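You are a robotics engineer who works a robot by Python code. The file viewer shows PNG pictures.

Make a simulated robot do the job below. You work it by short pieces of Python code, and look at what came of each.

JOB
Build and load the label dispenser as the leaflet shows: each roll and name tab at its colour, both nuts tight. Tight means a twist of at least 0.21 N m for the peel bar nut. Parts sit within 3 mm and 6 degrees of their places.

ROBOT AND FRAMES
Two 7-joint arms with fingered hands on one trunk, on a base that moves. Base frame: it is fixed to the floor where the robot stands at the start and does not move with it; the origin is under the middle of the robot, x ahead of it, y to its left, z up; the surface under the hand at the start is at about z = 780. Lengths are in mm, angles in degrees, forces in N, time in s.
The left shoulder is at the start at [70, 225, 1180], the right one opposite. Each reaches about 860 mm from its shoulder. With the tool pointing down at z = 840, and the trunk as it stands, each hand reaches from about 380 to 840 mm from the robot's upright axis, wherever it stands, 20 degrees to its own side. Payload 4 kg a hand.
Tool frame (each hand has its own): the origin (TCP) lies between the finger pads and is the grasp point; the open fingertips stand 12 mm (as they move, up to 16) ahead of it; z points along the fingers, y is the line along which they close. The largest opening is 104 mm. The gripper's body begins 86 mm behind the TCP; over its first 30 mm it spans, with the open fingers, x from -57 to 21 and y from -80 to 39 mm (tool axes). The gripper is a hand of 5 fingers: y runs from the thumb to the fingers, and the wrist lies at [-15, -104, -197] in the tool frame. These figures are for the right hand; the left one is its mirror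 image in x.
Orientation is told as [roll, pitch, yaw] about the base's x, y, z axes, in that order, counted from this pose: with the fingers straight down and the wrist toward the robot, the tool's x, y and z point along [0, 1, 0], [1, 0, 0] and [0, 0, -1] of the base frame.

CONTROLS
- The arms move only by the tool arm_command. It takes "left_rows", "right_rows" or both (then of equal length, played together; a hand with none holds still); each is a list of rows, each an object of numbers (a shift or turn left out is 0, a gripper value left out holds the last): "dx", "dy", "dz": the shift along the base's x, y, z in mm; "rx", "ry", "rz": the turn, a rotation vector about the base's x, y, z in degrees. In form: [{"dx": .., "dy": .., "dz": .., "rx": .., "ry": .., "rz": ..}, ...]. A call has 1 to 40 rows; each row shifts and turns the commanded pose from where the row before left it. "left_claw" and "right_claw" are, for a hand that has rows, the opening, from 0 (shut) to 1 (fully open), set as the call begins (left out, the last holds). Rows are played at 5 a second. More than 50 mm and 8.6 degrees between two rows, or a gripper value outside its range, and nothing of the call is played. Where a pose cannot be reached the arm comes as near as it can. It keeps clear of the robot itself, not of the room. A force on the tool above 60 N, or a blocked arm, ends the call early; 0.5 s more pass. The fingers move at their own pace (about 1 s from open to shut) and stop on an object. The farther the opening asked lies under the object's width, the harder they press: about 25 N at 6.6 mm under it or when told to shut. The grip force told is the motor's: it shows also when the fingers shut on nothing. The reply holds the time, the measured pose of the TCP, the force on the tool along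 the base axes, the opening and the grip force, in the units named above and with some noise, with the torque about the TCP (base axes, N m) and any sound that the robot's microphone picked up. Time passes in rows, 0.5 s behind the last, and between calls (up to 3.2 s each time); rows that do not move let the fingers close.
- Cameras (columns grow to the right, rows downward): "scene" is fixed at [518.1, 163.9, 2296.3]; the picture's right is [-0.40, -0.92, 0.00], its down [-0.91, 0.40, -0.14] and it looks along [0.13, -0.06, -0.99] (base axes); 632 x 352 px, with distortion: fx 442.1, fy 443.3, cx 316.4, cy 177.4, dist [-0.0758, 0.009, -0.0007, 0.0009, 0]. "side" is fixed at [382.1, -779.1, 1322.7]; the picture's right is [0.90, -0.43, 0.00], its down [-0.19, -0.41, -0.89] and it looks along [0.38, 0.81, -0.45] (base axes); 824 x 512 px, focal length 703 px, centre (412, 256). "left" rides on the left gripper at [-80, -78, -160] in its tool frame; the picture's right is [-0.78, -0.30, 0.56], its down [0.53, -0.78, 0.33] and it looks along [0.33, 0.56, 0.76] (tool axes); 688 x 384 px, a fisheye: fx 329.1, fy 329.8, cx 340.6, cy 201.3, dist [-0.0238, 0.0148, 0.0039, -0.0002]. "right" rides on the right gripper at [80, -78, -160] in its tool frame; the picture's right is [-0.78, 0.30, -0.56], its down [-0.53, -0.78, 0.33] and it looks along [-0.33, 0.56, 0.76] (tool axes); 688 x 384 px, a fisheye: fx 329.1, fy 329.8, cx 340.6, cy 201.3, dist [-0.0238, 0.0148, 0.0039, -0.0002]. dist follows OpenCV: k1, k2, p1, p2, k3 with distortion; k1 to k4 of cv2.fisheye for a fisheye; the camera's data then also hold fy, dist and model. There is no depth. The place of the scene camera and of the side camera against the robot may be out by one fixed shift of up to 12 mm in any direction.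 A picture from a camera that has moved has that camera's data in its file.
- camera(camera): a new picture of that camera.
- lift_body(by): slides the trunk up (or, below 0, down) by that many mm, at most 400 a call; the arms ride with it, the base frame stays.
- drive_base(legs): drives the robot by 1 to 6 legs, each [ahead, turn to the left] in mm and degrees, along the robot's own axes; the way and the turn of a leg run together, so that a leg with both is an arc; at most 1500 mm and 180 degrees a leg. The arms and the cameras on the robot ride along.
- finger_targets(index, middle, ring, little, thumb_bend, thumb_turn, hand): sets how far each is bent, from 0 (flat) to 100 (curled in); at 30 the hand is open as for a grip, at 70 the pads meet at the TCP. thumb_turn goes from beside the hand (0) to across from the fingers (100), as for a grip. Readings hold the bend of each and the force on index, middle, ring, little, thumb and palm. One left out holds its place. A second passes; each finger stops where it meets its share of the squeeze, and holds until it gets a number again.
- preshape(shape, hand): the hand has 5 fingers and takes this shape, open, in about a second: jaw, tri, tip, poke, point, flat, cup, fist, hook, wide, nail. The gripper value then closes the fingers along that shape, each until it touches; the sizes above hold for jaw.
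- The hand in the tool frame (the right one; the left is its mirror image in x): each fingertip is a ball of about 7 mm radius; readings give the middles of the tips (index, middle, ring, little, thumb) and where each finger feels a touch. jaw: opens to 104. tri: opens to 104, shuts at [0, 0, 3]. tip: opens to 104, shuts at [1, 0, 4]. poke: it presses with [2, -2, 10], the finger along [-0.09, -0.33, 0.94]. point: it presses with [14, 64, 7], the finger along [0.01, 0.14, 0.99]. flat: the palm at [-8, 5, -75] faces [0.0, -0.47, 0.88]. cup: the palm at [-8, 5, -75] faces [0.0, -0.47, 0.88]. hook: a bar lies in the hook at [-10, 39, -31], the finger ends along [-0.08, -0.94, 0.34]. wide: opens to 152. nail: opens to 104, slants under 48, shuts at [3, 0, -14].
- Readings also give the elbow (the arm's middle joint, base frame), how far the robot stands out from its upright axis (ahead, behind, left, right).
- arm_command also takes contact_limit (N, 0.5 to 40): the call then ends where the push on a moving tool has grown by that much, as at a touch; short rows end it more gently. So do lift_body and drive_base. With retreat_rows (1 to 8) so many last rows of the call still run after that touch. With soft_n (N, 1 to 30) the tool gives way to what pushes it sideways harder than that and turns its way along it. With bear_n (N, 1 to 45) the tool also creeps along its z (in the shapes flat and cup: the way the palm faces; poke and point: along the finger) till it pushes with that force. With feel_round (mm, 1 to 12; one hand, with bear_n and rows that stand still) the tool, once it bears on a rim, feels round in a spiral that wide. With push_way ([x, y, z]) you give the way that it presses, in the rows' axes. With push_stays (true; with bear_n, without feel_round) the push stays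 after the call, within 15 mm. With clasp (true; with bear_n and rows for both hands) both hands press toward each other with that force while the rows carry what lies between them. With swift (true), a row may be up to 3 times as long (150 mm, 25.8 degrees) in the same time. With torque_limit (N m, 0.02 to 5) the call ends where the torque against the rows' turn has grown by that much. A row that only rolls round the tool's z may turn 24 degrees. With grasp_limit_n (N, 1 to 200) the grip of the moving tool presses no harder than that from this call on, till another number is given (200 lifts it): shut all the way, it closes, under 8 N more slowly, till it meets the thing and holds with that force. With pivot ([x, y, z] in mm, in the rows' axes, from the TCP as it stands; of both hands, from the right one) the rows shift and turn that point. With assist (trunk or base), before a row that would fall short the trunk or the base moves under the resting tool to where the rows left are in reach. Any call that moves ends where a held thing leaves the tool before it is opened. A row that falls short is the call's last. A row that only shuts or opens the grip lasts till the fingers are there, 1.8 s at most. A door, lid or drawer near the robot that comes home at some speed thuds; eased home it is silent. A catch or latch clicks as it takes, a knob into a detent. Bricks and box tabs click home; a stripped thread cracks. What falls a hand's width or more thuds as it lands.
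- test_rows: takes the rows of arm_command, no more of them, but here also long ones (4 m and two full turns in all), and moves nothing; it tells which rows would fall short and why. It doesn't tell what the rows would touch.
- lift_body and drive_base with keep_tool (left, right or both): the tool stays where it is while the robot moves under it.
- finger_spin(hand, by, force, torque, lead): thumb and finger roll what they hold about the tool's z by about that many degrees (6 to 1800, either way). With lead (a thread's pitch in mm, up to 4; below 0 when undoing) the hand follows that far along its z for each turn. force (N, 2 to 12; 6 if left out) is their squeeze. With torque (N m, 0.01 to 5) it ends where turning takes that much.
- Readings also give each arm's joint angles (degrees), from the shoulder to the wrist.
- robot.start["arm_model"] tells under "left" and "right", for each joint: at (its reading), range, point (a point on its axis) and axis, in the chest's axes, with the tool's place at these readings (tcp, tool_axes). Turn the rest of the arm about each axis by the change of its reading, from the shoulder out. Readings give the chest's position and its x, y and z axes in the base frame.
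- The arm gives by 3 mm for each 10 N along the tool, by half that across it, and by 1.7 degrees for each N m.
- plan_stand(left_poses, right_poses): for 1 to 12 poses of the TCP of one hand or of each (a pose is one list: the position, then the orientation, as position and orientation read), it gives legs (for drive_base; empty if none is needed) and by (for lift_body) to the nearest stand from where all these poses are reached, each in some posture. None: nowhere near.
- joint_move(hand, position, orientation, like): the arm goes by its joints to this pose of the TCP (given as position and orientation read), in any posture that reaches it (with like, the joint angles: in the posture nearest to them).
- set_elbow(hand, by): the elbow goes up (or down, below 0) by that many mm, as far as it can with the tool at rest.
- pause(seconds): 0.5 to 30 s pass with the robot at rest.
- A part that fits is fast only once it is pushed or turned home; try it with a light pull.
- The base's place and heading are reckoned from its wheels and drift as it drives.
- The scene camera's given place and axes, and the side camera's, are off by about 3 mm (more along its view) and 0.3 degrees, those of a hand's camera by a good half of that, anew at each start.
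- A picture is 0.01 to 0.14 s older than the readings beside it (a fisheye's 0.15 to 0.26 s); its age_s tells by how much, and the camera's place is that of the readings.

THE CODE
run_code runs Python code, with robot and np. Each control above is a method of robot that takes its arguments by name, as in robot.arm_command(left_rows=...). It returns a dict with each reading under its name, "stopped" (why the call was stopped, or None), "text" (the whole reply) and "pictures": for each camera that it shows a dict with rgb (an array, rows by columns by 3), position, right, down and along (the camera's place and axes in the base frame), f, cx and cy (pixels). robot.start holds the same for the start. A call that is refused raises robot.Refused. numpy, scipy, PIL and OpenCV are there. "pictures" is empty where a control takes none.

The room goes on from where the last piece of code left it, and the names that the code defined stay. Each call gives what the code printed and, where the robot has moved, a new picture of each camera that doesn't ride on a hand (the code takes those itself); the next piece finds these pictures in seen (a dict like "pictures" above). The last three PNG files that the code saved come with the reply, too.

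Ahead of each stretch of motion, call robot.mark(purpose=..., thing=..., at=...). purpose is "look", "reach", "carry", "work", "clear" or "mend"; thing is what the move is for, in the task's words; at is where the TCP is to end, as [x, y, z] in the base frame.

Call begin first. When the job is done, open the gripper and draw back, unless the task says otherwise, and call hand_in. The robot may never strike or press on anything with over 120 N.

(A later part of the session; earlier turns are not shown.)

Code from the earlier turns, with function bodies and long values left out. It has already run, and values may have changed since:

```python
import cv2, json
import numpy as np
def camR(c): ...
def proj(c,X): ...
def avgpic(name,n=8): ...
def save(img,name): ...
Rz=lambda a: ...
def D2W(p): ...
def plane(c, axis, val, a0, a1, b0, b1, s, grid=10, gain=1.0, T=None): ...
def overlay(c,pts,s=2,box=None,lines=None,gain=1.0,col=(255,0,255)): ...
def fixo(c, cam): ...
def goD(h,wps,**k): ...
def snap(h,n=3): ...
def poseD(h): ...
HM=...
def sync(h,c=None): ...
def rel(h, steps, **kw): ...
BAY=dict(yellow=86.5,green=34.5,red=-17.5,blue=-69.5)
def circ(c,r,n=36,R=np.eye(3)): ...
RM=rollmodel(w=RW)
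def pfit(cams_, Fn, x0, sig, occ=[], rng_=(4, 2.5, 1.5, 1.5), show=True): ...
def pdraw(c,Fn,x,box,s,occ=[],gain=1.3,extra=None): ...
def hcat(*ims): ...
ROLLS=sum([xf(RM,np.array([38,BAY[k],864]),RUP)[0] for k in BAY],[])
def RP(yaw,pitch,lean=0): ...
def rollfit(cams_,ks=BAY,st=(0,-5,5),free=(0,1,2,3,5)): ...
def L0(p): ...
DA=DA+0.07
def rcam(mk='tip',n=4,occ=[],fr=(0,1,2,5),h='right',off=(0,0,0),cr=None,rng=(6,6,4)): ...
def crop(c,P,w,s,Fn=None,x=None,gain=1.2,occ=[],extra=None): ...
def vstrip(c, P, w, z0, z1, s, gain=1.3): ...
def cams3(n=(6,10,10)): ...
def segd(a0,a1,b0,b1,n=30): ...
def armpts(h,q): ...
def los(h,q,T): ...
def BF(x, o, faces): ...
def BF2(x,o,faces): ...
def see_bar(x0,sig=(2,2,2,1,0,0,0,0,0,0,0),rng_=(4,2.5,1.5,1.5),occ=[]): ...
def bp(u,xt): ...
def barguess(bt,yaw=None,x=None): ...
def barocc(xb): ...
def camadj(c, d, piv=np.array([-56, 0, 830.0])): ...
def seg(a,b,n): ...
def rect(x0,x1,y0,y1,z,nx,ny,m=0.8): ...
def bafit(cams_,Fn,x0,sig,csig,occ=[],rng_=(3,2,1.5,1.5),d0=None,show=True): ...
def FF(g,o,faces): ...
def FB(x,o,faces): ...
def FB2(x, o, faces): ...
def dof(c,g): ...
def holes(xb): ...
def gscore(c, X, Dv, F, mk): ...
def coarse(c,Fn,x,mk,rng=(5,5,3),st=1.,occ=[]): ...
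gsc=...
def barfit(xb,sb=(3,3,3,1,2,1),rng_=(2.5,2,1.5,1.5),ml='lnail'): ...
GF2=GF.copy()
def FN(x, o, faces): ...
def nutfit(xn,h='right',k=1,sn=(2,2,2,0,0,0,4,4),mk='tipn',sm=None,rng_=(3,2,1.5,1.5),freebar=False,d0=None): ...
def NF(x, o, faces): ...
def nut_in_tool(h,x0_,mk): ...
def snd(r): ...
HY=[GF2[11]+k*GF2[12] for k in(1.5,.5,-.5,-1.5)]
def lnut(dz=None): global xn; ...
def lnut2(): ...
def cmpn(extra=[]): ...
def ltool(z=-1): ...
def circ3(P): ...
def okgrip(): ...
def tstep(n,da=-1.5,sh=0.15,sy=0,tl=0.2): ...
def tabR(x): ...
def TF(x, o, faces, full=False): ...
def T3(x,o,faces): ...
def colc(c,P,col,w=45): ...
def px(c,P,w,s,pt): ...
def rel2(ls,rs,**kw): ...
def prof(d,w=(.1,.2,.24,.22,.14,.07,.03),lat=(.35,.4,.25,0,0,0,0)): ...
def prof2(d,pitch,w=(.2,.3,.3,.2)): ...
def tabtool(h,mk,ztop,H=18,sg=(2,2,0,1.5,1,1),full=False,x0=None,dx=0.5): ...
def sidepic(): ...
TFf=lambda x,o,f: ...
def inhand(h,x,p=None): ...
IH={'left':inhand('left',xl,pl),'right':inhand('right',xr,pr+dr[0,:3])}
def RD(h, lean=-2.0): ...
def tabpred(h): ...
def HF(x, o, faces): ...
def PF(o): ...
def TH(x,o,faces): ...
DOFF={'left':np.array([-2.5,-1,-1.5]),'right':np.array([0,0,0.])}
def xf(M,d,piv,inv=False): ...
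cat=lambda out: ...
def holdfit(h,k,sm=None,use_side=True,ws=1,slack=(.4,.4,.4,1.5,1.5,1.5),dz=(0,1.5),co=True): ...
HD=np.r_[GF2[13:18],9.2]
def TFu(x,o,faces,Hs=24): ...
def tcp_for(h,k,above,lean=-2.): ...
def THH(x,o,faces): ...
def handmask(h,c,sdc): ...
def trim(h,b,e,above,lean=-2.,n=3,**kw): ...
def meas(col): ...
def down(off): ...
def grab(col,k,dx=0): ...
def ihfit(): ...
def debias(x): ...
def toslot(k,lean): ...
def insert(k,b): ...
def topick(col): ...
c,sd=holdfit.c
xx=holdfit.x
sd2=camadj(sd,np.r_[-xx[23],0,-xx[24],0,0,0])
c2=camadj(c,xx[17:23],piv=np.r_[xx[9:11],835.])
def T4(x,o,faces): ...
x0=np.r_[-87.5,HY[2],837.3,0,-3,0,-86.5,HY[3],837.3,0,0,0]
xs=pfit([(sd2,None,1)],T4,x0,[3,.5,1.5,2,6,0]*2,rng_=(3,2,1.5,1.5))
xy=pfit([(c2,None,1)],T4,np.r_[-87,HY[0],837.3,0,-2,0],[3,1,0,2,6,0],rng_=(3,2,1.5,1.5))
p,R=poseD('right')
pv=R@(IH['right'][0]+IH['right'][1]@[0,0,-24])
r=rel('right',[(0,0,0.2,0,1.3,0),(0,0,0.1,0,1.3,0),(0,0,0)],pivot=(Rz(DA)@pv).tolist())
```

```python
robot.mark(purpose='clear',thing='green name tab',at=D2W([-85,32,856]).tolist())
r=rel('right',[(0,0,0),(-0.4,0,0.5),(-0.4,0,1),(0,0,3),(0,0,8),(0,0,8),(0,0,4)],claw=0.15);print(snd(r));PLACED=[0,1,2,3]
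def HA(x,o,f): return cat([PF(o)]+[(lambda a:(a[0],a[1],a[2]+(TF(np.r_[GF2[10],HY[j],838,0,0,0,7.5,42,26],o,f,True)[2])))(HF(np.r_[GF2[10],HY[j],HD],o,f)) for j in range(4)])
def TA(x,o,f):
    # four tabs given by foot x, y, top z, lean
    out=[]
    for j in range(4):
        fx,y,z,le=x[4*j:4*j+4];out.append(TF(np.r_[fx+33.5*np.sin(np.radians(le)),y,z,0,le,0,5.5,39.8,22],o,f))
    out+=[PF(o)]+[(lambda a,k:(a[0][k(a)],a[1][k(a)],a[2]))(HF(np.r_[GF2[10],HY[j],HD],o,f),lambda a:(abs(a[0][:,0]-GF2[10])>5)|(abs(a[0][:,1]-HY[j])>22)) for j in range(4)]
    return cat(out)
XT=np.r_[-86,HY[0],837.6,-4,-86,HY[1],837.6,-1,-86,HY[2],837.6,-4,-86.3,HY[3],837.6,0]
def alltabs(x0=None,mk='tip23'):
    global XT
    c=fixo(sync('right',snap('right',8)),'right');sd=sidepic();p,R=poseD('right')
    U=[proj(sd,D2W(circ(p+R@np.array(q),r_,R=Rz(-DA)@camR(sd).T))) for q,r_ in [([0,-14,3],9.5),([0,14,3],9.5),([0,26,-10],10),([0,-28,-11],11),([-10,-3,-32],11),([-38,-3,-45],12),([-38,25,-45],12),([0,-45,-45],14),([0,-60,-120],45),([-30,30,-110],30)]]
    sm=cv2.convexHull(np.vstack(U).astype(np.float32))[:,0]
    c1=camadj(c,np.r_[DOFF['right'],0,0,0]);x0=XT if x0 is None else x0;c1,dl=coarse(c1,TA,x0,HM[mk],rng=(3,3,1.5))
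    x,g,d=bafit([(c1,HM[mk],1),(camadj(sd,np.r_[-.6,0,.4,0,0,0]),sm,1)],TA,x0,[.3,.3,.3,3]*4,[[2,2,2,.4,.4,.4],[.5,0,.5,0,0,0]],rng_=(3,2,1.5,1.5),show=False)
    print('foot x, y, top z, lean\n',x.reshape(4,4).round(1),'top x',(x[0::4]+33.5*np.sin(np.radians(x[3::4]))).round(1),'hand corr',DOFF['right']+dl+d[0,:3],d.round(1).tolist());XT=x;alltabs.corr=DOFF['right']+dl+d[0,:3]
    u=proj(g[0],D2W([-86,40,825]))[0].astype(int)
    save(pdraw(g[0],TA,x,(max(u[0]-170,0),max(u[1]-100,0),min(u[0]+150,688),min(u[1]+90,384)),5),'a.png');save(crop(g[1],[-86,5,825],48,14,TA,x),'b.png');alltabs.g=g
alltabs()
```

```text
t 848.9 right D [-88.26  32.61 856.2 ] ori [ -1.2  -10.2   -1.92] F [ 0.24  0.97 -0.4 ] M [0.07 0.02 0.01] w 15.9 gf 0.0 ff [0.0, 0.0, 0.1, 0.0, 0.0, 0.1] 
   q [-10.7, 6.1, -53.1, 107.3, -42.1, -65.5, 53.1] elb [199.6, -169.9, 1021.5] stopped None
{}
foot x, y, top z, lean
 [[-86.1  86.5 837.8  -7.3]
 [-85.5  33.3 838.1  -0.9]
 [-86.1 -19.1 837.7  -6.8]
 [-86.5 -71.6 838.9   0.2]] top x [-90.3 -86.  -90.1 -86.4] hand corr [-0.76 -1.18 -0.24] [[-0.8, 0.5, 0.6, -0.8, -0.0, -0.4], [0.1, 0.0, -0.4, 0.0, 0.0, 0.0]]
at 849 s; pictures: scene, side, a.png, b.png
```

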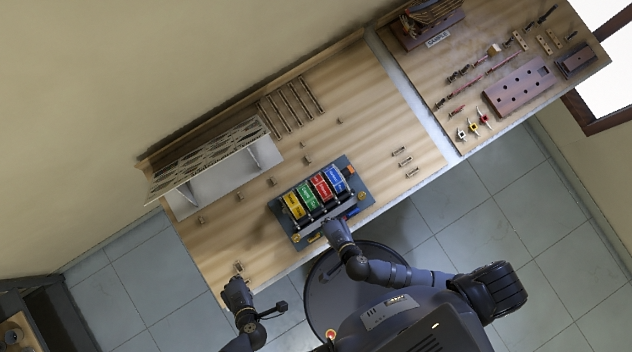

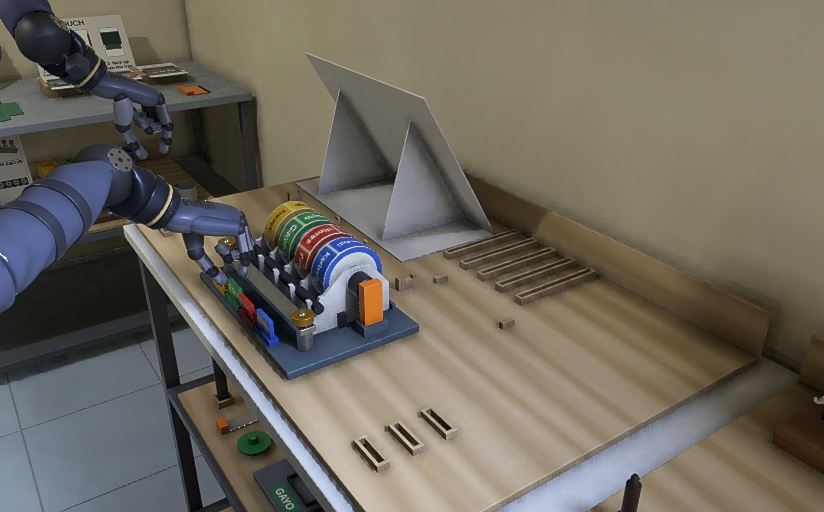

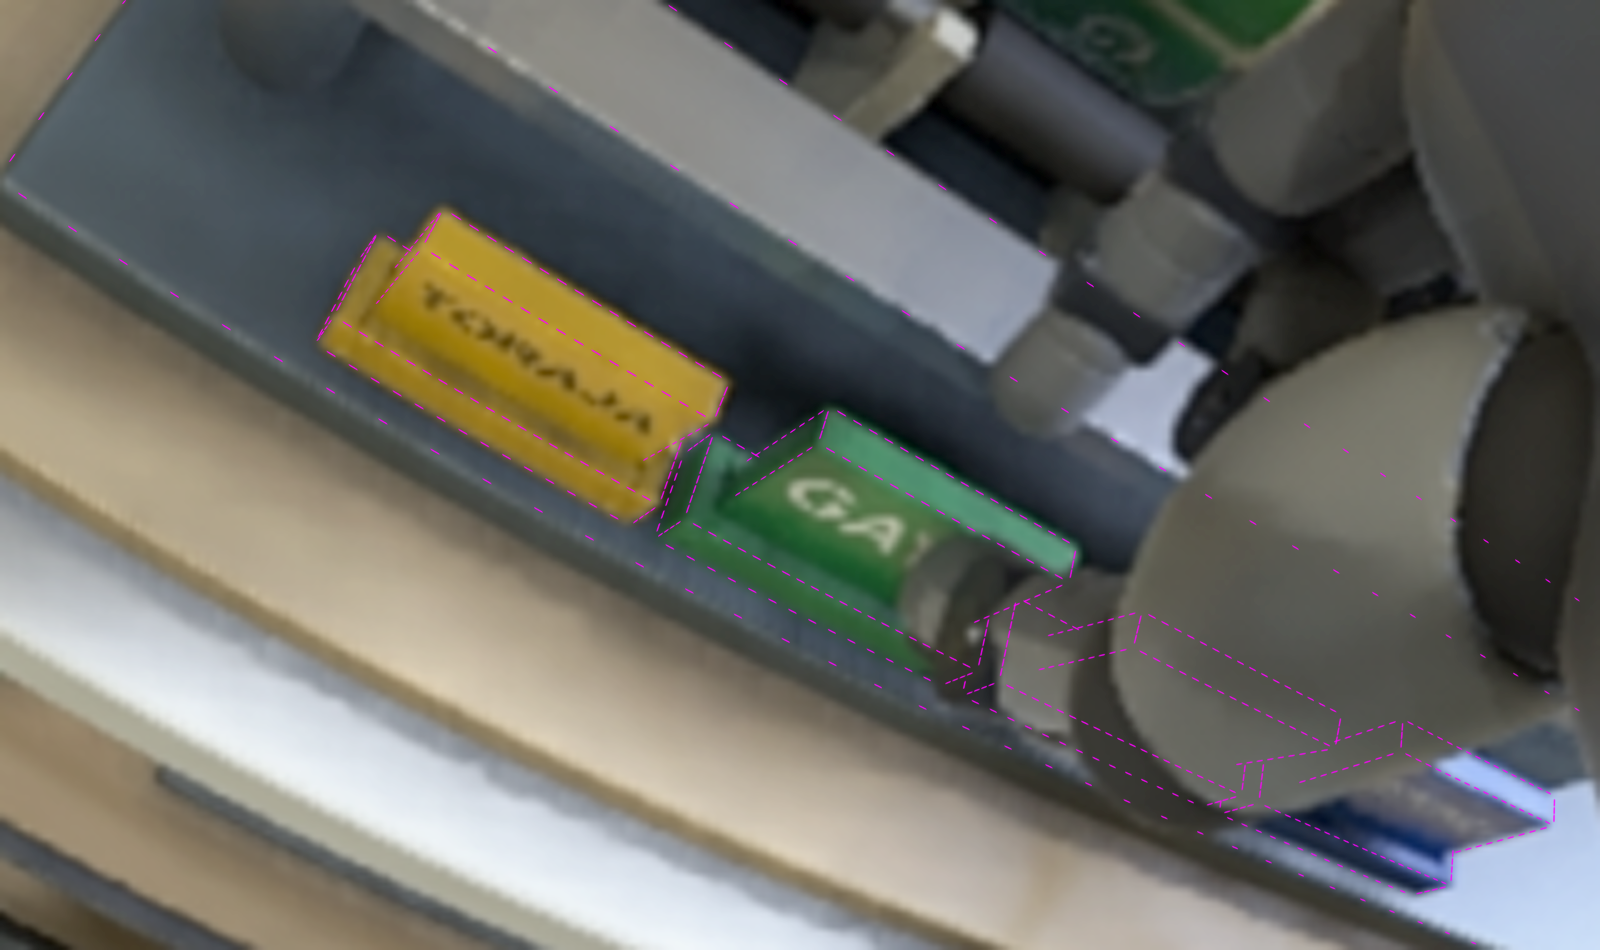

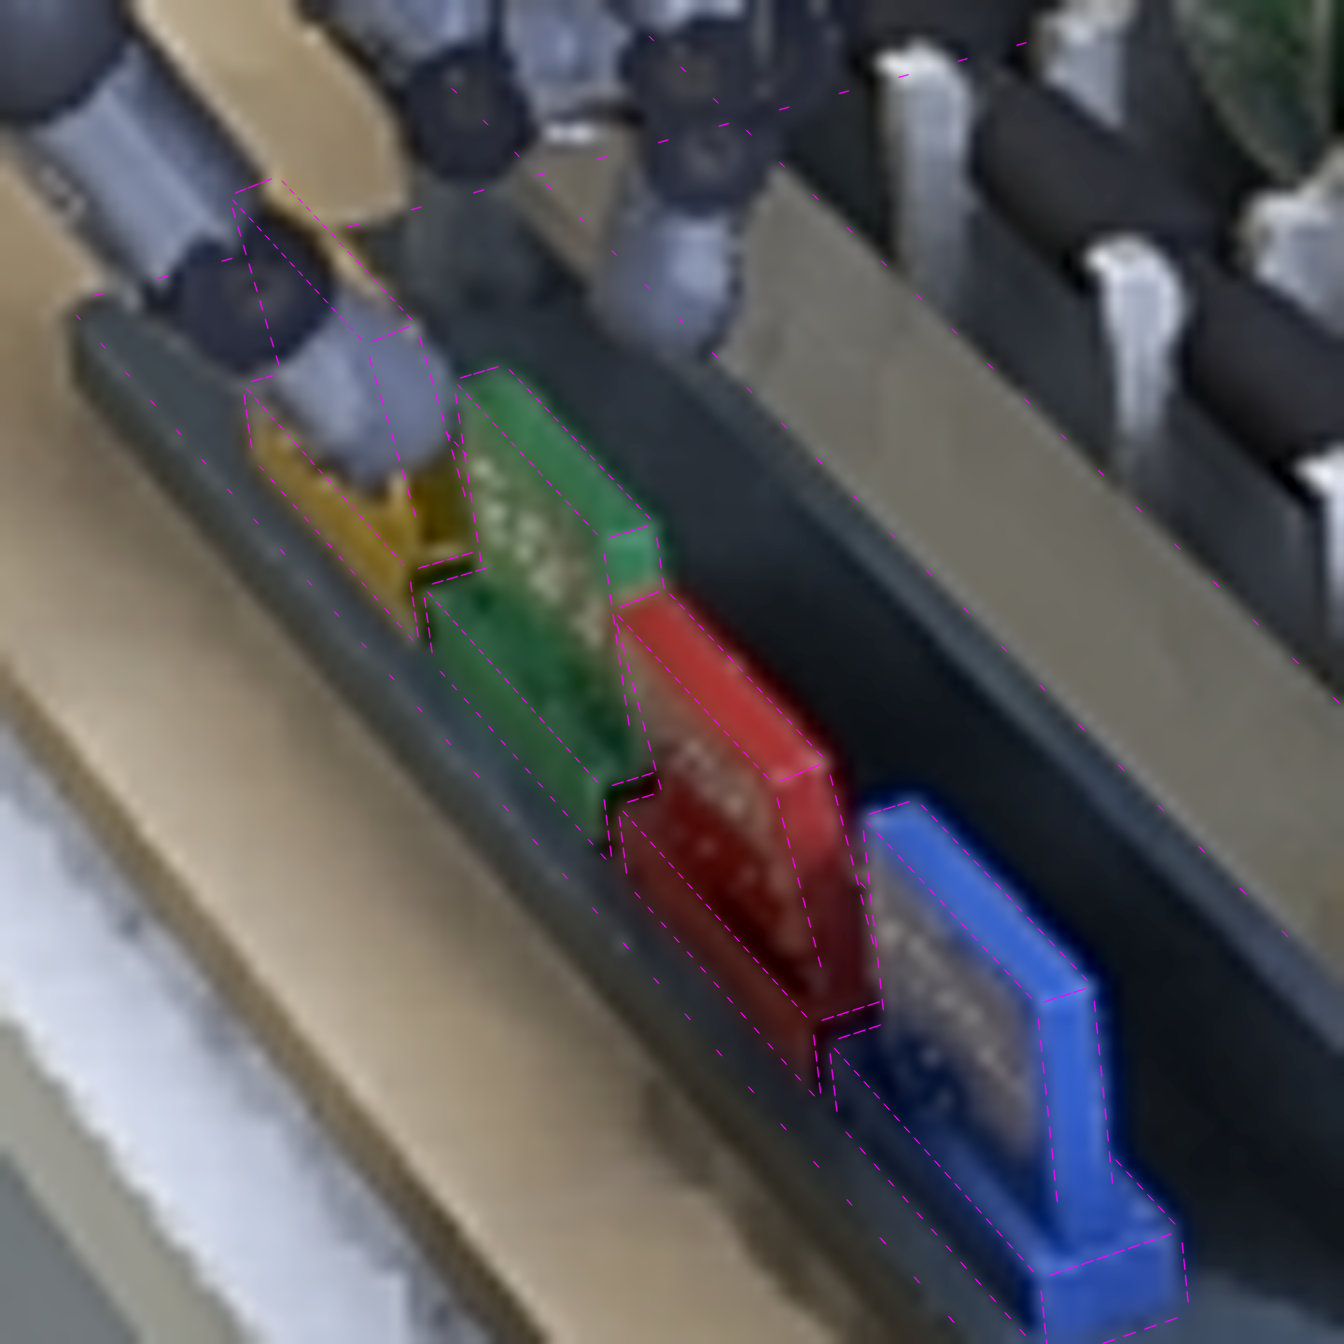

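```python
print(ROLLS,BAY if 'BAY' in globals() else None)
g=alltabs.g
save(overlay(g[0],None,2.5,(0,0,688,384),None,1.0),'a.png')
sc=dict(gsc);sc['rgb']=avgpic('scene',16)['rgb'];save(plane(sc,'z',900,-20,100,-140,140,6,grid=10),'b.png')
```

```text
       [ 82.32, -51.3 , 871.81],
       [ 80.29, -51.3 , 879.39],
       [ 76.97, -51.3 , 886.5 ],
       [ 72.47, -51.3 , 892.93],
       [ 66.93, -51.3 , 898.47],
       [ 60.5 , -51.3 , 902.97],
       [ 53.39, -51.3 , 906.29],
       [ 45.81, -51.3 , 908.32],
       [ 38.  , -51.3 , 909.  ],
       [ 30.19, -51.3 , 908.32],
       [ 22.61, -51.3 , 906.29],
       [ 15.5 , -51.3 , 902.97],
       [  9.07, -51.3 , 898.47],
       [  3.53, -51.3 , 892.93],
       [ -0.97, -51.3 , 886.5 ],
       [ -4.29, -51.3 , 879.39],
       [ -6.32, -51.3 , 871.81],
       [ -7.  , -51.3 , 864.  ],
       [ -6.32, -51.3 , 856.19],
       [ -4.29, -51.3 , 848.61],
       [ -0.97, -51.3 , 841.5 ],
       [  3.53, -51.3 , 835.07],
       [  9.07, -51.3 , 829.53],
       [ 15.5 , -51.3 , 825.03],
       [ 22.61, -51.3 , 821.71],
       [ 30.19, -51.3 , 819.68],
       [ 38.  , -51.3 , 819.  ],
       [ 45.81, -51.3 , 819.68],
       [ 53.39, -51.3 , 821.71],
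       [ 60.5 , -51.3 , 825.03],
       [ 66.93, -51.3 , 829.53],
       [ 72.47, -51.3 , 835.07],
       [ 76.97, -51.3 , 841.5 ],
       [ 80.29, -51.3 , 848.61],
       [ 82.32, -51.3 , 856.19]]), array([[ 83.  , -87.7 , 864.  ],
       [ 82.32, -87.7 , 871.81],
       [ 80.29, -87.7 , 879.39],
       [ 76.97, -87.7 , 886.5 ],
       [ 72.47, -87.7 , 892.93],
       [ 66.93, -87.7 , 898.47],
       [ 60.5 , -87.7 , 902.97],
       [ 53.39, -87.7 , 906.29],
       [ 45.81, -87.7 , 908.32],
       [ 38.  , -87.7 , 909.  ],
       [ 30.19, -87.7 , 908.32],
       [ 22.61, -87.7 , 906.29],
       [ 15.5 , -87.7 , 902.97],
       [  9.07, -87.7 , 898.47],
       [  3.53, -87.7 , 892.93],
       [ -0.97, -87.7 , 886.5 ],
       [ -4.29, -87.7 , 879.39],
       [ -6.32, -87.7 , 871.81],
       [ -7.  , -87.7 , 864.  ],
       [ -6.32, -87.7 , 856.19],
       [ -4.29, -87.7 , 848.61],
       [ -0.97, -87.7 , 841.5 ],
       [  3.53, -87.7 , 835.07],
       [  9.07, -87.7 , 829.53],
       [ 15.5 , -87.7 , 825.03],
       [ 22.61, -87.7 , 821.71],
       [ 30.19, -87.7 , 819.68],
       [ 38.  , -87.7 , 819.  ],
       [ 45.81, -87.7 , 819.68],
       [ 53.39, -87.7 , 821.71],
       [ 60.5 , -87.7 , 825.03],
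       [ 66.93, -87.7 , 829.53],
       [ 72.47, -87.7 , 835.07],
       [ 76.97, -87.7 , 841.5 ],
       [ 80.29, -87.7 , 848.61],
       [ 82.32, -87.7 , 856.19]]), array([[ 83.  , -51.3 , 864.  ],
       [ 82.32, -51.3 , 871.81],
       [ 82.32, -87.7 , 871.81],
       [ 83.  , -87.7 , 864.  ]]), array([[ 82.32, -51.3 , 871.81],
       [ 80.29, -51.3 , 879.39],
       [ 80.29, -87.7 , 879.39],
       [ 82.32, -87.7 , 871.81]]), array([[ 80.29, -51.3 , 879.39],
       [ 76.97, -51.3 , 886.5 ],
       [ 76.97, -87.7 , 886.5 ],
       [ 80.29, -87.7 , 879.39]]), array([[ 76.97, -51.3 , 886.5 ],
       [ 72.47, -51.3 , 892.93],
       [ 72.47, -87.7 , 892.93],
       [ 76.97, -87.7 , 886.5 ]]), array([[ 72.47, -51.3 , 892.93],
       [ 66.93, -51.3 , 898.47],
       [ 66.93, -87.7 , 898.47],
       [ 72.47, -87.7 , 892.93]]), array([[ 66.93, -51.3 , 898.47],
       [ 60.5 , -51.3 , 902.97],
       [ 60.5 , -87.7 , 902.97],
       [ 66.93, -87.7 , 898.47]]), array([[ 60.5 , -51.3 , 902.97],
       [ 53.39, -51.3 , 906.29],
       [ 53.39, -87.7 , 906.29],
       [ 60.5 , -87.7 , 902.97]]), array([[ 53.39, -51.3 , 906.29],
       [ 45.81, -51.3 , 908.32],
       [ 45.81, -87.7 , 908.32],
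       [ 53.39, -87.7 , 906.29]]), array([[ 45.81, -51.3 , 908.32],
       [ 38.  , -51.3 , 909.  ],
       [ 38.  , -87.7 , 909.  ],
       [ 45.81, -87.7 , 908.32]]), array([[ 38.  , -51.3 , 909.  ],
       [ 30.19, -51.3 , 908.32],
       [ 30.19, -87.7 , 908.32],
       [ 38.  , -87.7 , 909.  ]]), array([[ 30.19, -51.3 , 908.32],
       [ 22.61, -51.3 , 906.29],
       [ 22.61, -87.7 , 906.29],
       [ 30.19, -87.7 , 908.32]]), array([[ 22.61, -51.3 , 906.29],
       [ 15.5 , -51.3 , 902.97],
       [ 15.5 , -87.7 , 902.97],
       [ 22.61, -87.7 , 906.29]]), array([[ 15.5 , -51.3 , 902.97],
       [  9.07, -51.3 , 898.47],
       [  9.07, -87.7 , 898.47],
       [ 15.5 , -87.7 , 902.97]]), array([[  9.07, -51.3 , 898.47],
       [  3.53, -51.3 , 892.93],
       [  3.53, -87.7 , 892.93],
       [  9.07, -87.7 , 898.47]]), array([[  3.53, -51.3 , 892.93],
       [ -0.97, -51.3 , 886.5 ],
       [ -0.97, -87.7 , 886.5 ],
       [  3.53, -87.7 , 892.93]]), array([[ -0.97, -51.3 , 886.5 ],
       [ -4.29, -51.3 , 879.39],
       [ -4.29, -87.7 , 879.39],
       [ -0.97, -87.7 , 886.5 ]]), array([[ -4.29, -51.3 , 879.39],
       [ -6.32, -51.3 , 871.81],
       [ -6.32, -87.7 , 871.81],
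       [ -4.29, -87.7 , 879.39]]), array([[ -6.32, -51.3 , 871.81],
       [ -7.  , -51.3 , 864.  ],
       [ -7.  , -87.7 , 864.  ],
       [ -6.32, -87.7 , 871.81]]), array([[ -7.  , -51.3 , 864.  ],
       [ -6.32, -51.3 , 856.19],
       [ -6.32, -87.7 , 856.19],
       [ -7.  , -87.7 , 864.  ]]), array([[ -6.32, -51.3 , 856.19],
       [ -4.29, -51.3 , 848.61],
       [ -4.29, -87.7 , 848.61],
       [ -6.32, -87.7 , 856.19]]), array([[ -4.29, -51.3 , 848.61],
       [ -0.97, -51.3 , 841.5 ],
       [ -0.97, -87.7 , 841.5 ],
       [ -4.29, -87.7 , 848.61]]), array([[ -0.97, -51.3 , 841.5 ],
       [  3.53, -51.3 , 835.07],
       [  3.53, -87.7 , 835.07],
       [ -0.97, -87.7 , 841.5 ]]), array([[  3.53, -51.3 , 835.07],
       [  9.07, -51.3 , 829.53],
       [  9.07, -87.7 , 829.53],
       [  3.53, -87.7 , 835.07]]), array([[  9.07, -51.3 , 829.53],
       [ 15.5 , -51.3 , 825.03],
       [ 15.5 , -87.7 , 825.03],
       [  9.07, -87.7 , 829.53]]), array([[ 15.5 , -51.3 , 825.03],
       [ 22.61, -51.3 , 821.71],
       [ 22.61, -87.7 , 821.71],
       [ 15.5 , -87.7 , 825.03]]), array([[ 22.61, -51.3 , 821.71],
       [ 30.19, -51.3 , 819.68],
       [ 30.19, -87.7 , 819.68],
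       [ 22.61, -87.7 , 821.71]]), array([[ 30.19, -51.3 , 819.68],
       [ 38.  , -51.3 , 819.  ],
       [ 38.  , -87.7 , 819.  ],
       [ 30.19, -87.7 , 819.68]]), array([[ 38.  , -51.3 , 819.  ],
       [ 45.81, -51.3 , 819.68],
       [ 45.81, -87.7 , 819.68],
       [ 38.  , -87.7 , 819.  ]]), array([[ 45.81, -51.3 , 819.68],
       [ 53.39, -51.3 , 821.71],
       [ 53.39, -87.7 , 821.71],
       [ 45.81, -87.7 , 819.68]]), array([[ 53.39, -51.3 , 821.71],
       [ 60.5 , -51.3 , 825.03],
       [ 60.5 , -87.7 , 825.03],
       [ 53.39, -87.7 , 821.71]]), array([[ 60.5 , -51.3 , 825.03],
       [ 66.93, -51.3 , 829.53],
       [ 66.93, -87.7 , 829.53],
       [ 60.5 , -87.7 , 825.03]]), array([[ 66.93, -51.3 , 829.53],
       [ 72.47, -51.3 , 835.07],
       [ 72.47, -87.7 , 835.07],
       [ 66.93, -87.7 , 829.53]]), array([[ 72.47, -51.3 , 835.07],
       [ 76.97, -51.3 , 841.5 ],
       [ 76.97, -87.7 , 841.5 ],
       [ 72.47, -87.7 , 835.07]]), array([[ 76.97, -51.3 , 841.5 ],
       [ 80.29, -51.3 , 848.61],
       [ 80.29, -87.7 , 848.61],
       [ 76.97, -87.7 , 841.5 ]]), array([[ 80.29, -51.3 , 848.61],
       [ 82.32, -51.3 , 856.19],
       [ 82.32, -87.7 , 856.19],
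       [ 80.29, -87.7 , 848.61]]), array([[ 82.32, -51.3 , 856.19],
       [ 83.  , -51.3 , 864.  ],
       [ 83.  , -87.7 , 864.  ],
       [ 82.32, -87.7 , 856.19]])] {'yellow': 86.5, 'green': 34.5, 'red': -17.5, 'blue': -69.5}
at 849 s; pictures: a.png, b.png
```

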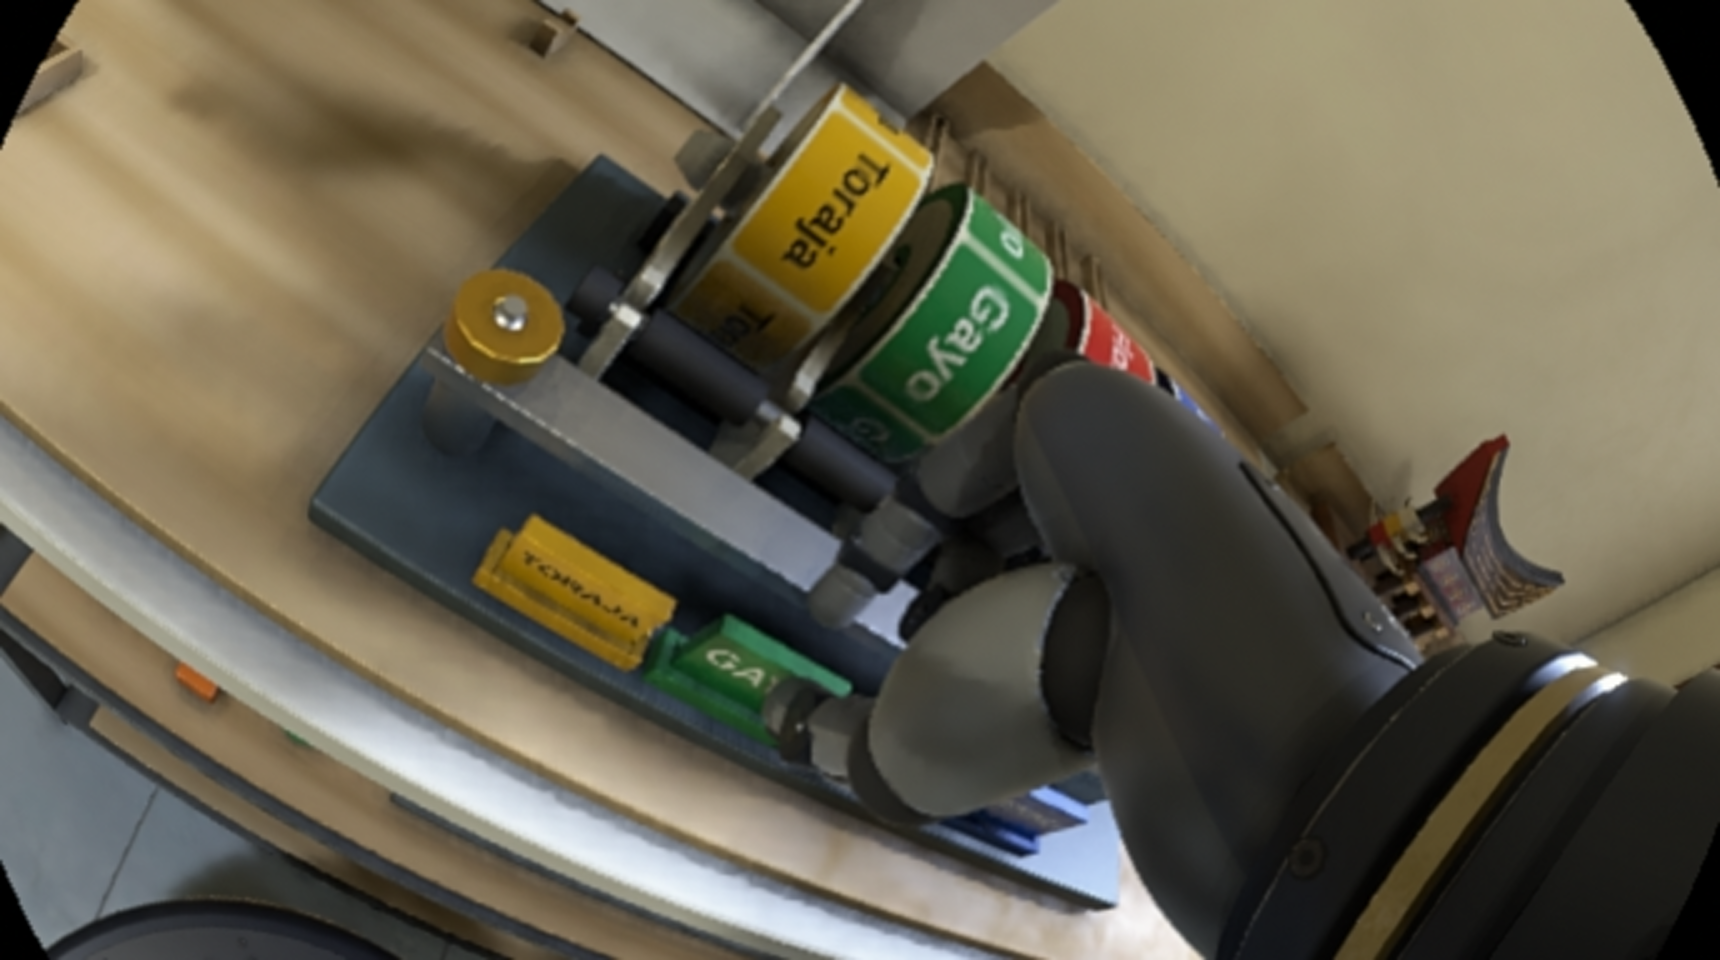

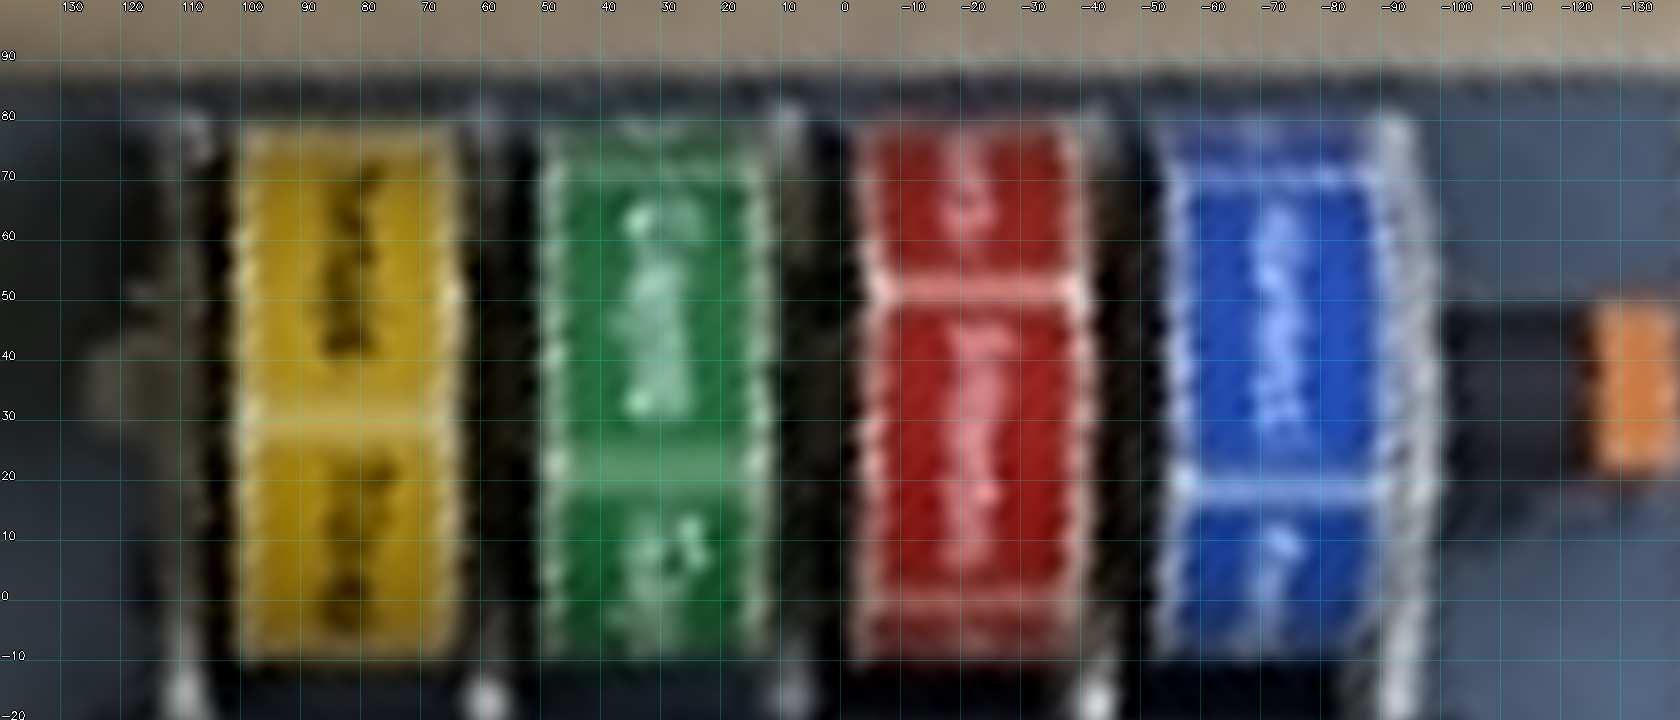

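```python
xf_new=xf
def xf(M,a,b,inv=False):
    if np.shape(b)==(3,3): return [f@b.T+a for f in M[0]],[(e0@b.T+a,e1@b.T+a) for e0,e1 in M[1]]
    return xf_new(M,a,b,inv)
HM['rnow']=np.array([(800,600),(835,540),(900,470),(1020,400),(1040,345),(1110,355),(1720,700),(1720,960),(1200,960),(1090,790),(900,830),(850,780),(765,735),(765,680),(870,690),(895,640)])/2.5
gR,pt,Rt=rcam('rnow',n=8)
out=rollfit([(gR,HM['rnow'],1)],ks=['yellow','green','red'])
def rolllines(out): return [D2W([a,b]) for k,(q,Q) in out.items() for a,b in xf(RM,q,Q)[1]]
save(overlay(gR,None,5,(220,10,500,220),rolllines(out),1.1),'a.png')
```

```text
grid [-1.5   0.75  2.  ] 55.1 51.8 cam offset [-1.6  0.4  1.7] [ 0.   0.  -0.1] TCP [-87.4  33.3 853.5] index [-71.9  33.6 852.9] thumb [-103.4   33.3  848. ]
yellow dy [(90, np.float64(-2.1)), (72, np.float64(-0.2)), (17, np.float64(3.1))] [ 38.3  84.4 864.5] [ 0. -1. -0.]
green dy [(70, np.float64(-1.4)), (63, np.float64(-5.1)), (25, np.float64(4.0))] [ 37.9  33.1 865.1] [-0.01 -1.    0.01]
red dy [(16, np.float64(-1.0)), (16, np.float64(-1.1)), (8, np.float64(10.2))] [ 38.  -18.5 864.4] [-0.   -1.   -0.02]
at 849 s; pictures: a.png
```

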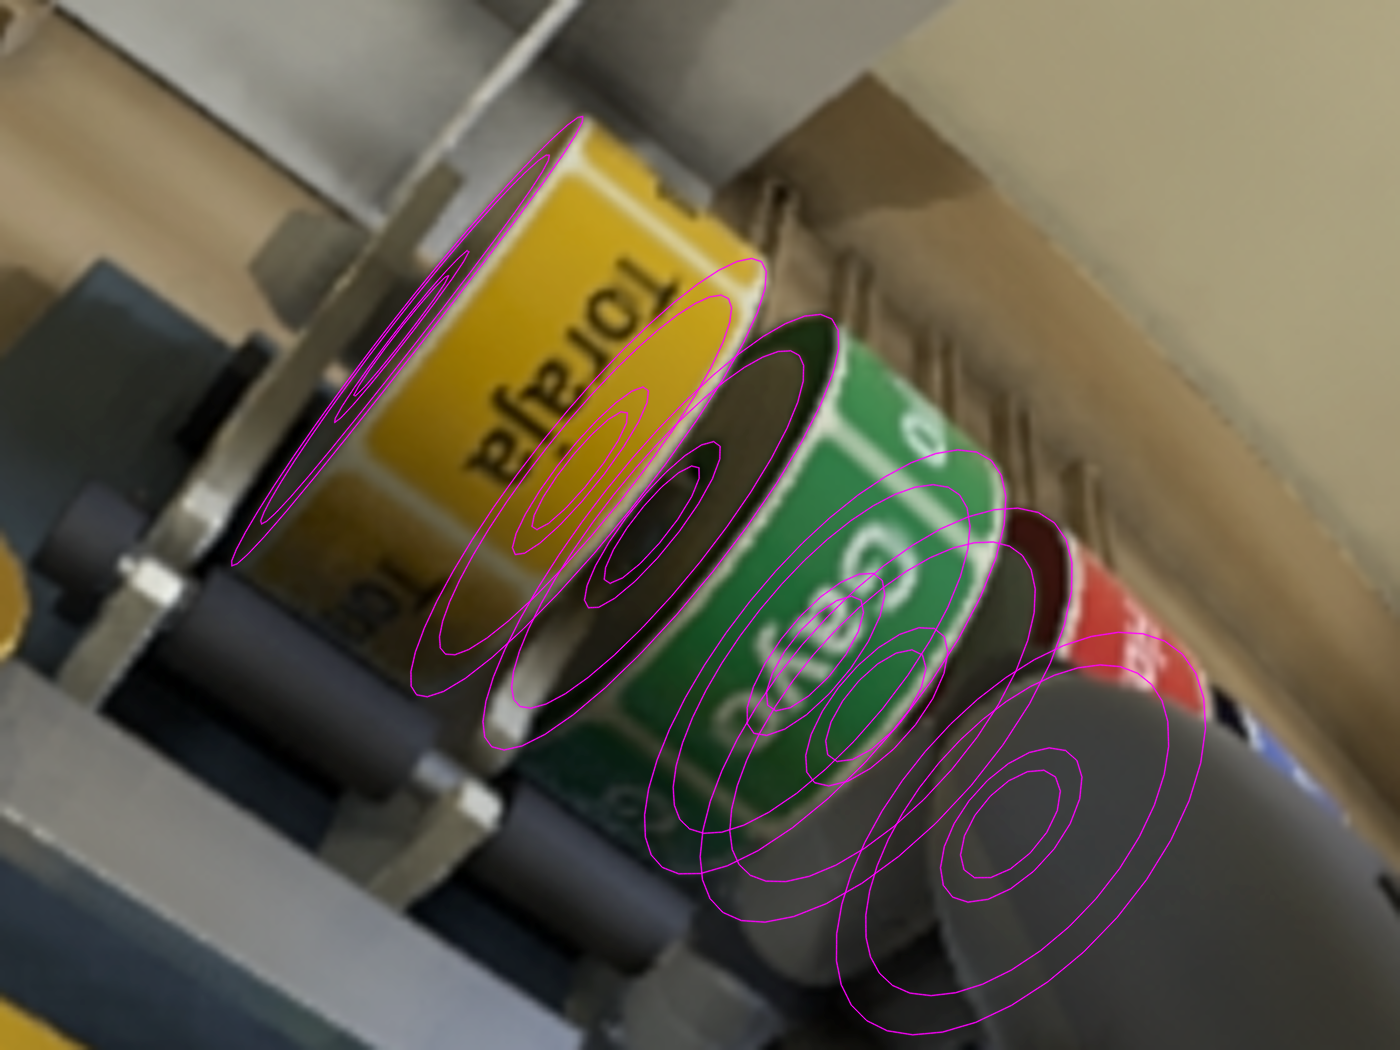

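```python
VIEWS=[(rcam.raw,'rnow')]
robot.mark(purpose='mend',thing='yellow name tab',at=D2W([-85.8,85.3,835.5]).tolist())
r=goD('right',[([-89,45,858],RP(-1,12),20),([-89,82,858],RP(-0.3,13),25),([-89,85.3,851],RP(-0.3,13),8)],claw=0.17,still=2);print(snd(r))
alltabs(mk='rnow');p,R=poseD('right');print('TCP true',p+alltabs.corr)
VIEWS.append((fixo(snap('right',8),'right'),'rnow'))
```

```text
t 850.4 right D [-86.06  84.94 854.1 ] ori [ -0.2  -12.7   -0.42] F [-0.59  0.79 -0.2 ] M [0.05 0.03 0.  ] w 18.1 gf 0.1 ff [0.1, 0.0, 0.1, 0.0, 0.0, 0.1] 
   q [-9.7, 0.8, -57.1, 100.5, -47.9, -63.5, 57.3] elb [204.7, -137.8, 1019.8] stopped None
{}
foot x, y, top z, lean
 [[-86.1  86.8 838.   -7.2]
 [-85.5  33.2 838.   -1.1]
 [-86.6 -19.4 837.9  -6.3]
 [-86.6 -71.2 838.6   0.7]] top x [-90.4 -86.1 -90.3 -86.2] hand corr [ 0.01  0.11 -1.48] [[1.0, -1.2, -2.2, -0.9, 0.6, -0.6], [0.1, 0.0, -0.3, 0.0, 0.0, 0.0]]
TCP true [-88.21  83.87 852.07]
at 850 s; pictures: scene, side, a.png, b.png
```

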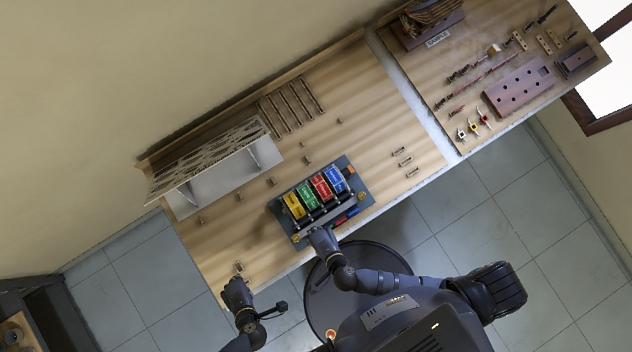

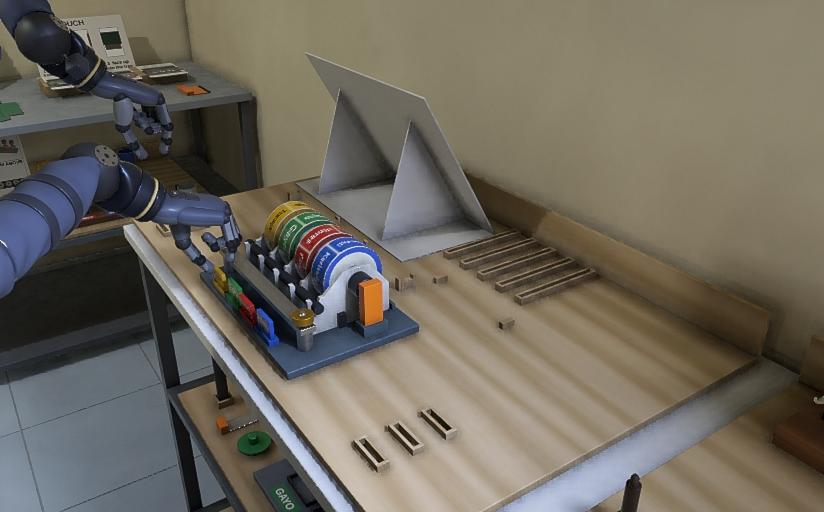

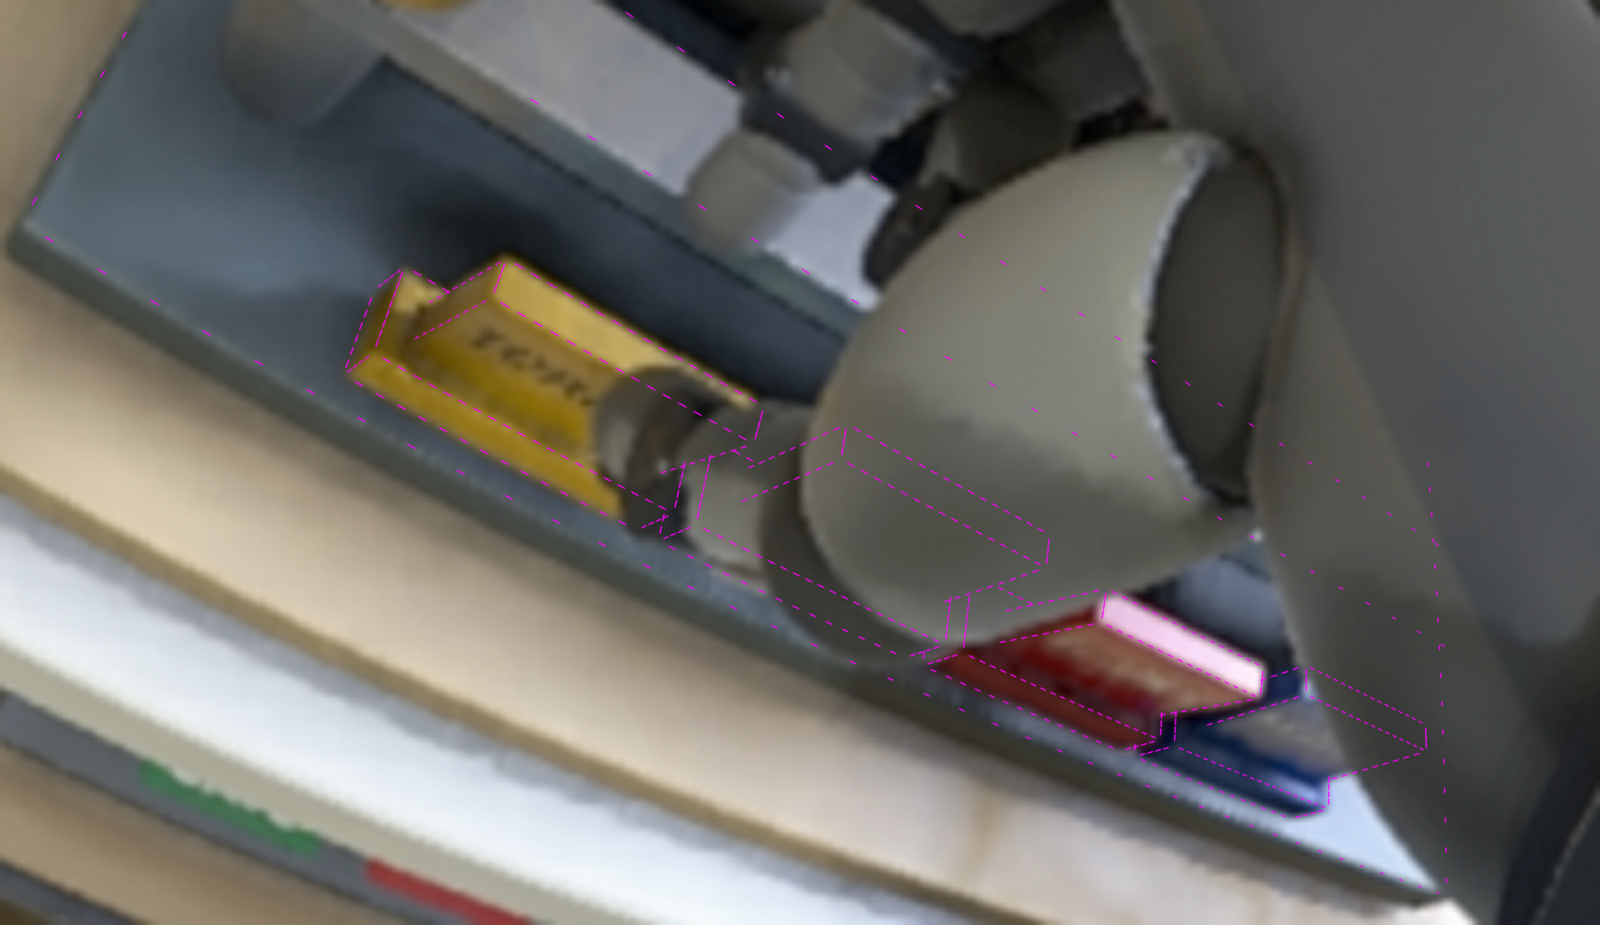

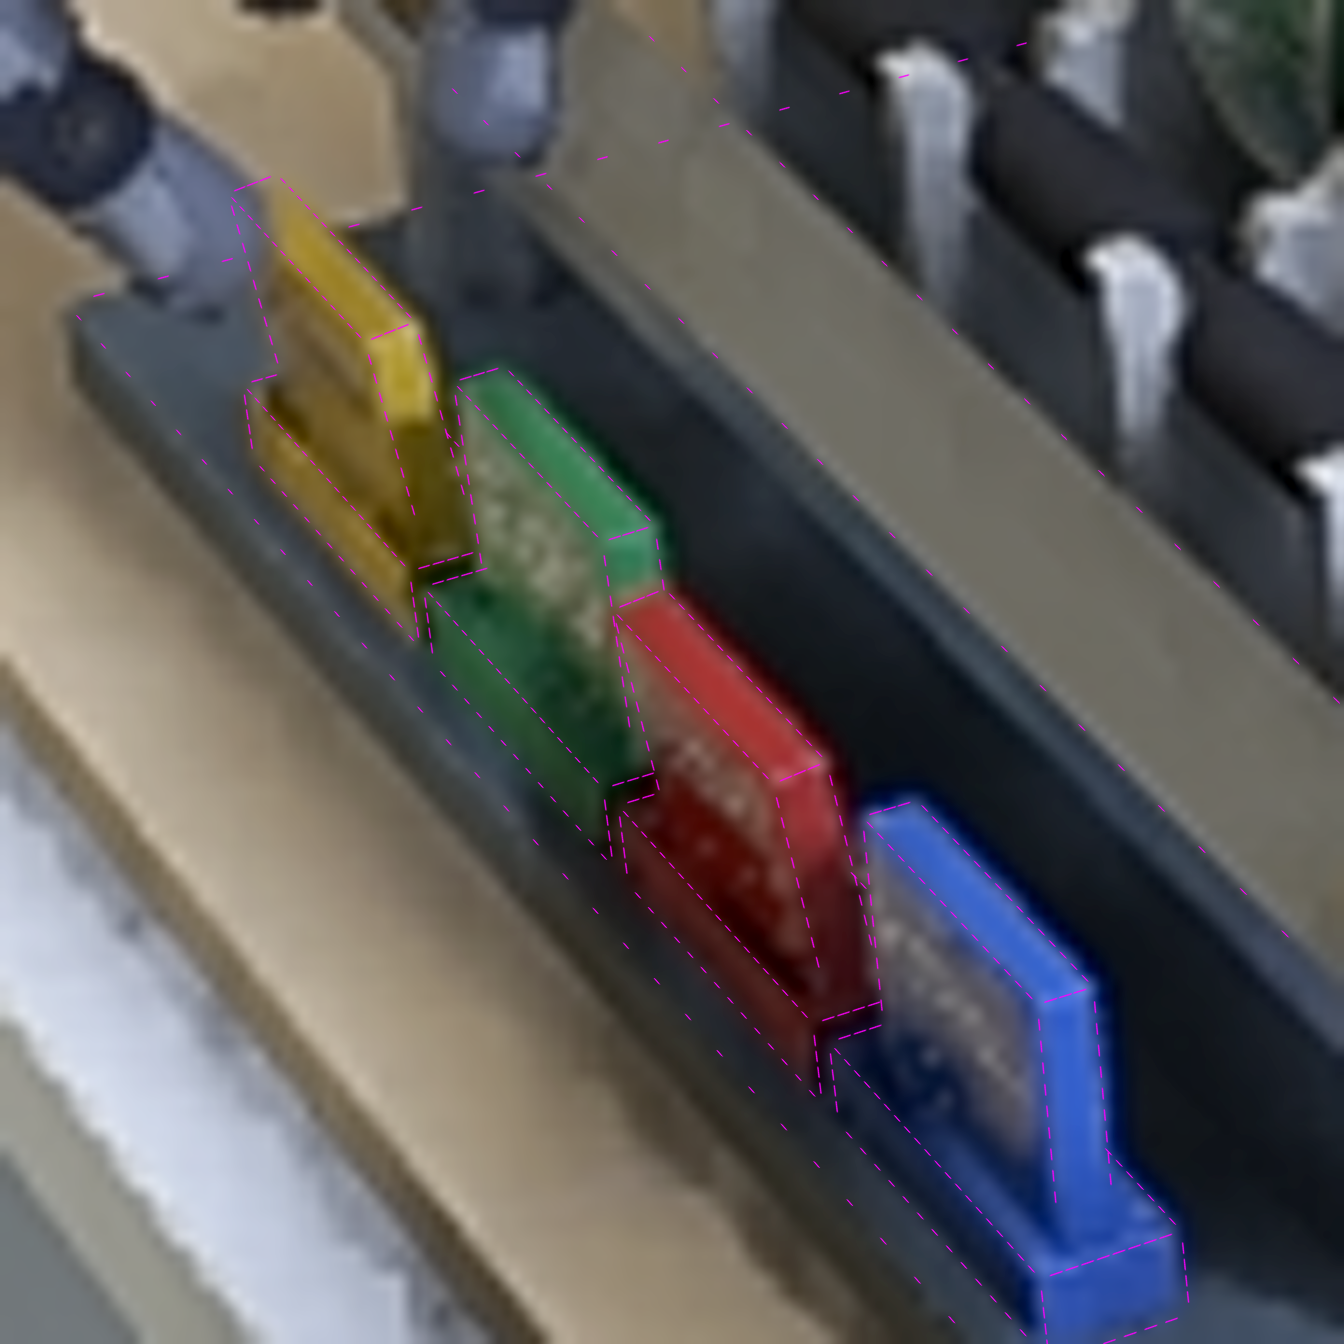

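```python
d=np.array([-91,85.3,836.])-(p+alltabs.corr);print(d)
r=rel('right',[(d[0]*.35,d[1]*.5,d[2]*.05),(d[0]*.4,d[1]*.5,d[2]*.1),(0,0,d[2]*.2),(0,0,d[2]*.25),(0,0,d[2]*.2),(0,0,d[2]*.12),(0,0,d[2]*.08),(0,0,0)],claw=0.135,contact_limit=3);print(snd(r),r.get('right_touch'))
alltabs(mk='rtab2');p,R=poseD('right');print('TCP true',p+alltabs.corr)
```

```text
[ -2.79   1.43 -16.07]
t 852.2 right D [-88.8   86.96 836.3 ] ori [ -0.2  -12.7   -0.42] F [-0.42  0.57  0.1 ] M [ 0.01 -0.01  0.02] w 16.2 gf 0.1 ff [0.1, 0.0, 0.0, 0.0, 0.1, 0.1] 
   q [-9.9, 0.7, -57.0, 97.3, -49.2, -61.4, 59.9] elb [201.7, -137.1, 1022.3] stopped None
{} None
foot x, y, top z, lean
 [[-86.2  87.1 838.   -7.3]
 [-85.5  33.3 838.   -1.1]
 [-86.4 -19.2 837.6  -6.1]
 [-86.4 -71.1 838.5   0.5]] top x [-90.4 -86.1 -90.  -86.1] hand corr [-1.34 -1.26 -1.6 ] [[0.7, -1.6, -2.3, -1.1, 1.3, -0.7], [0.2, 0.0, -0.4, 0.0, 0.0, 0.0]]
TCP true [-89.94  85.29 834.22]
at 852 s; pictures: scene, side, a.png, b.png
```

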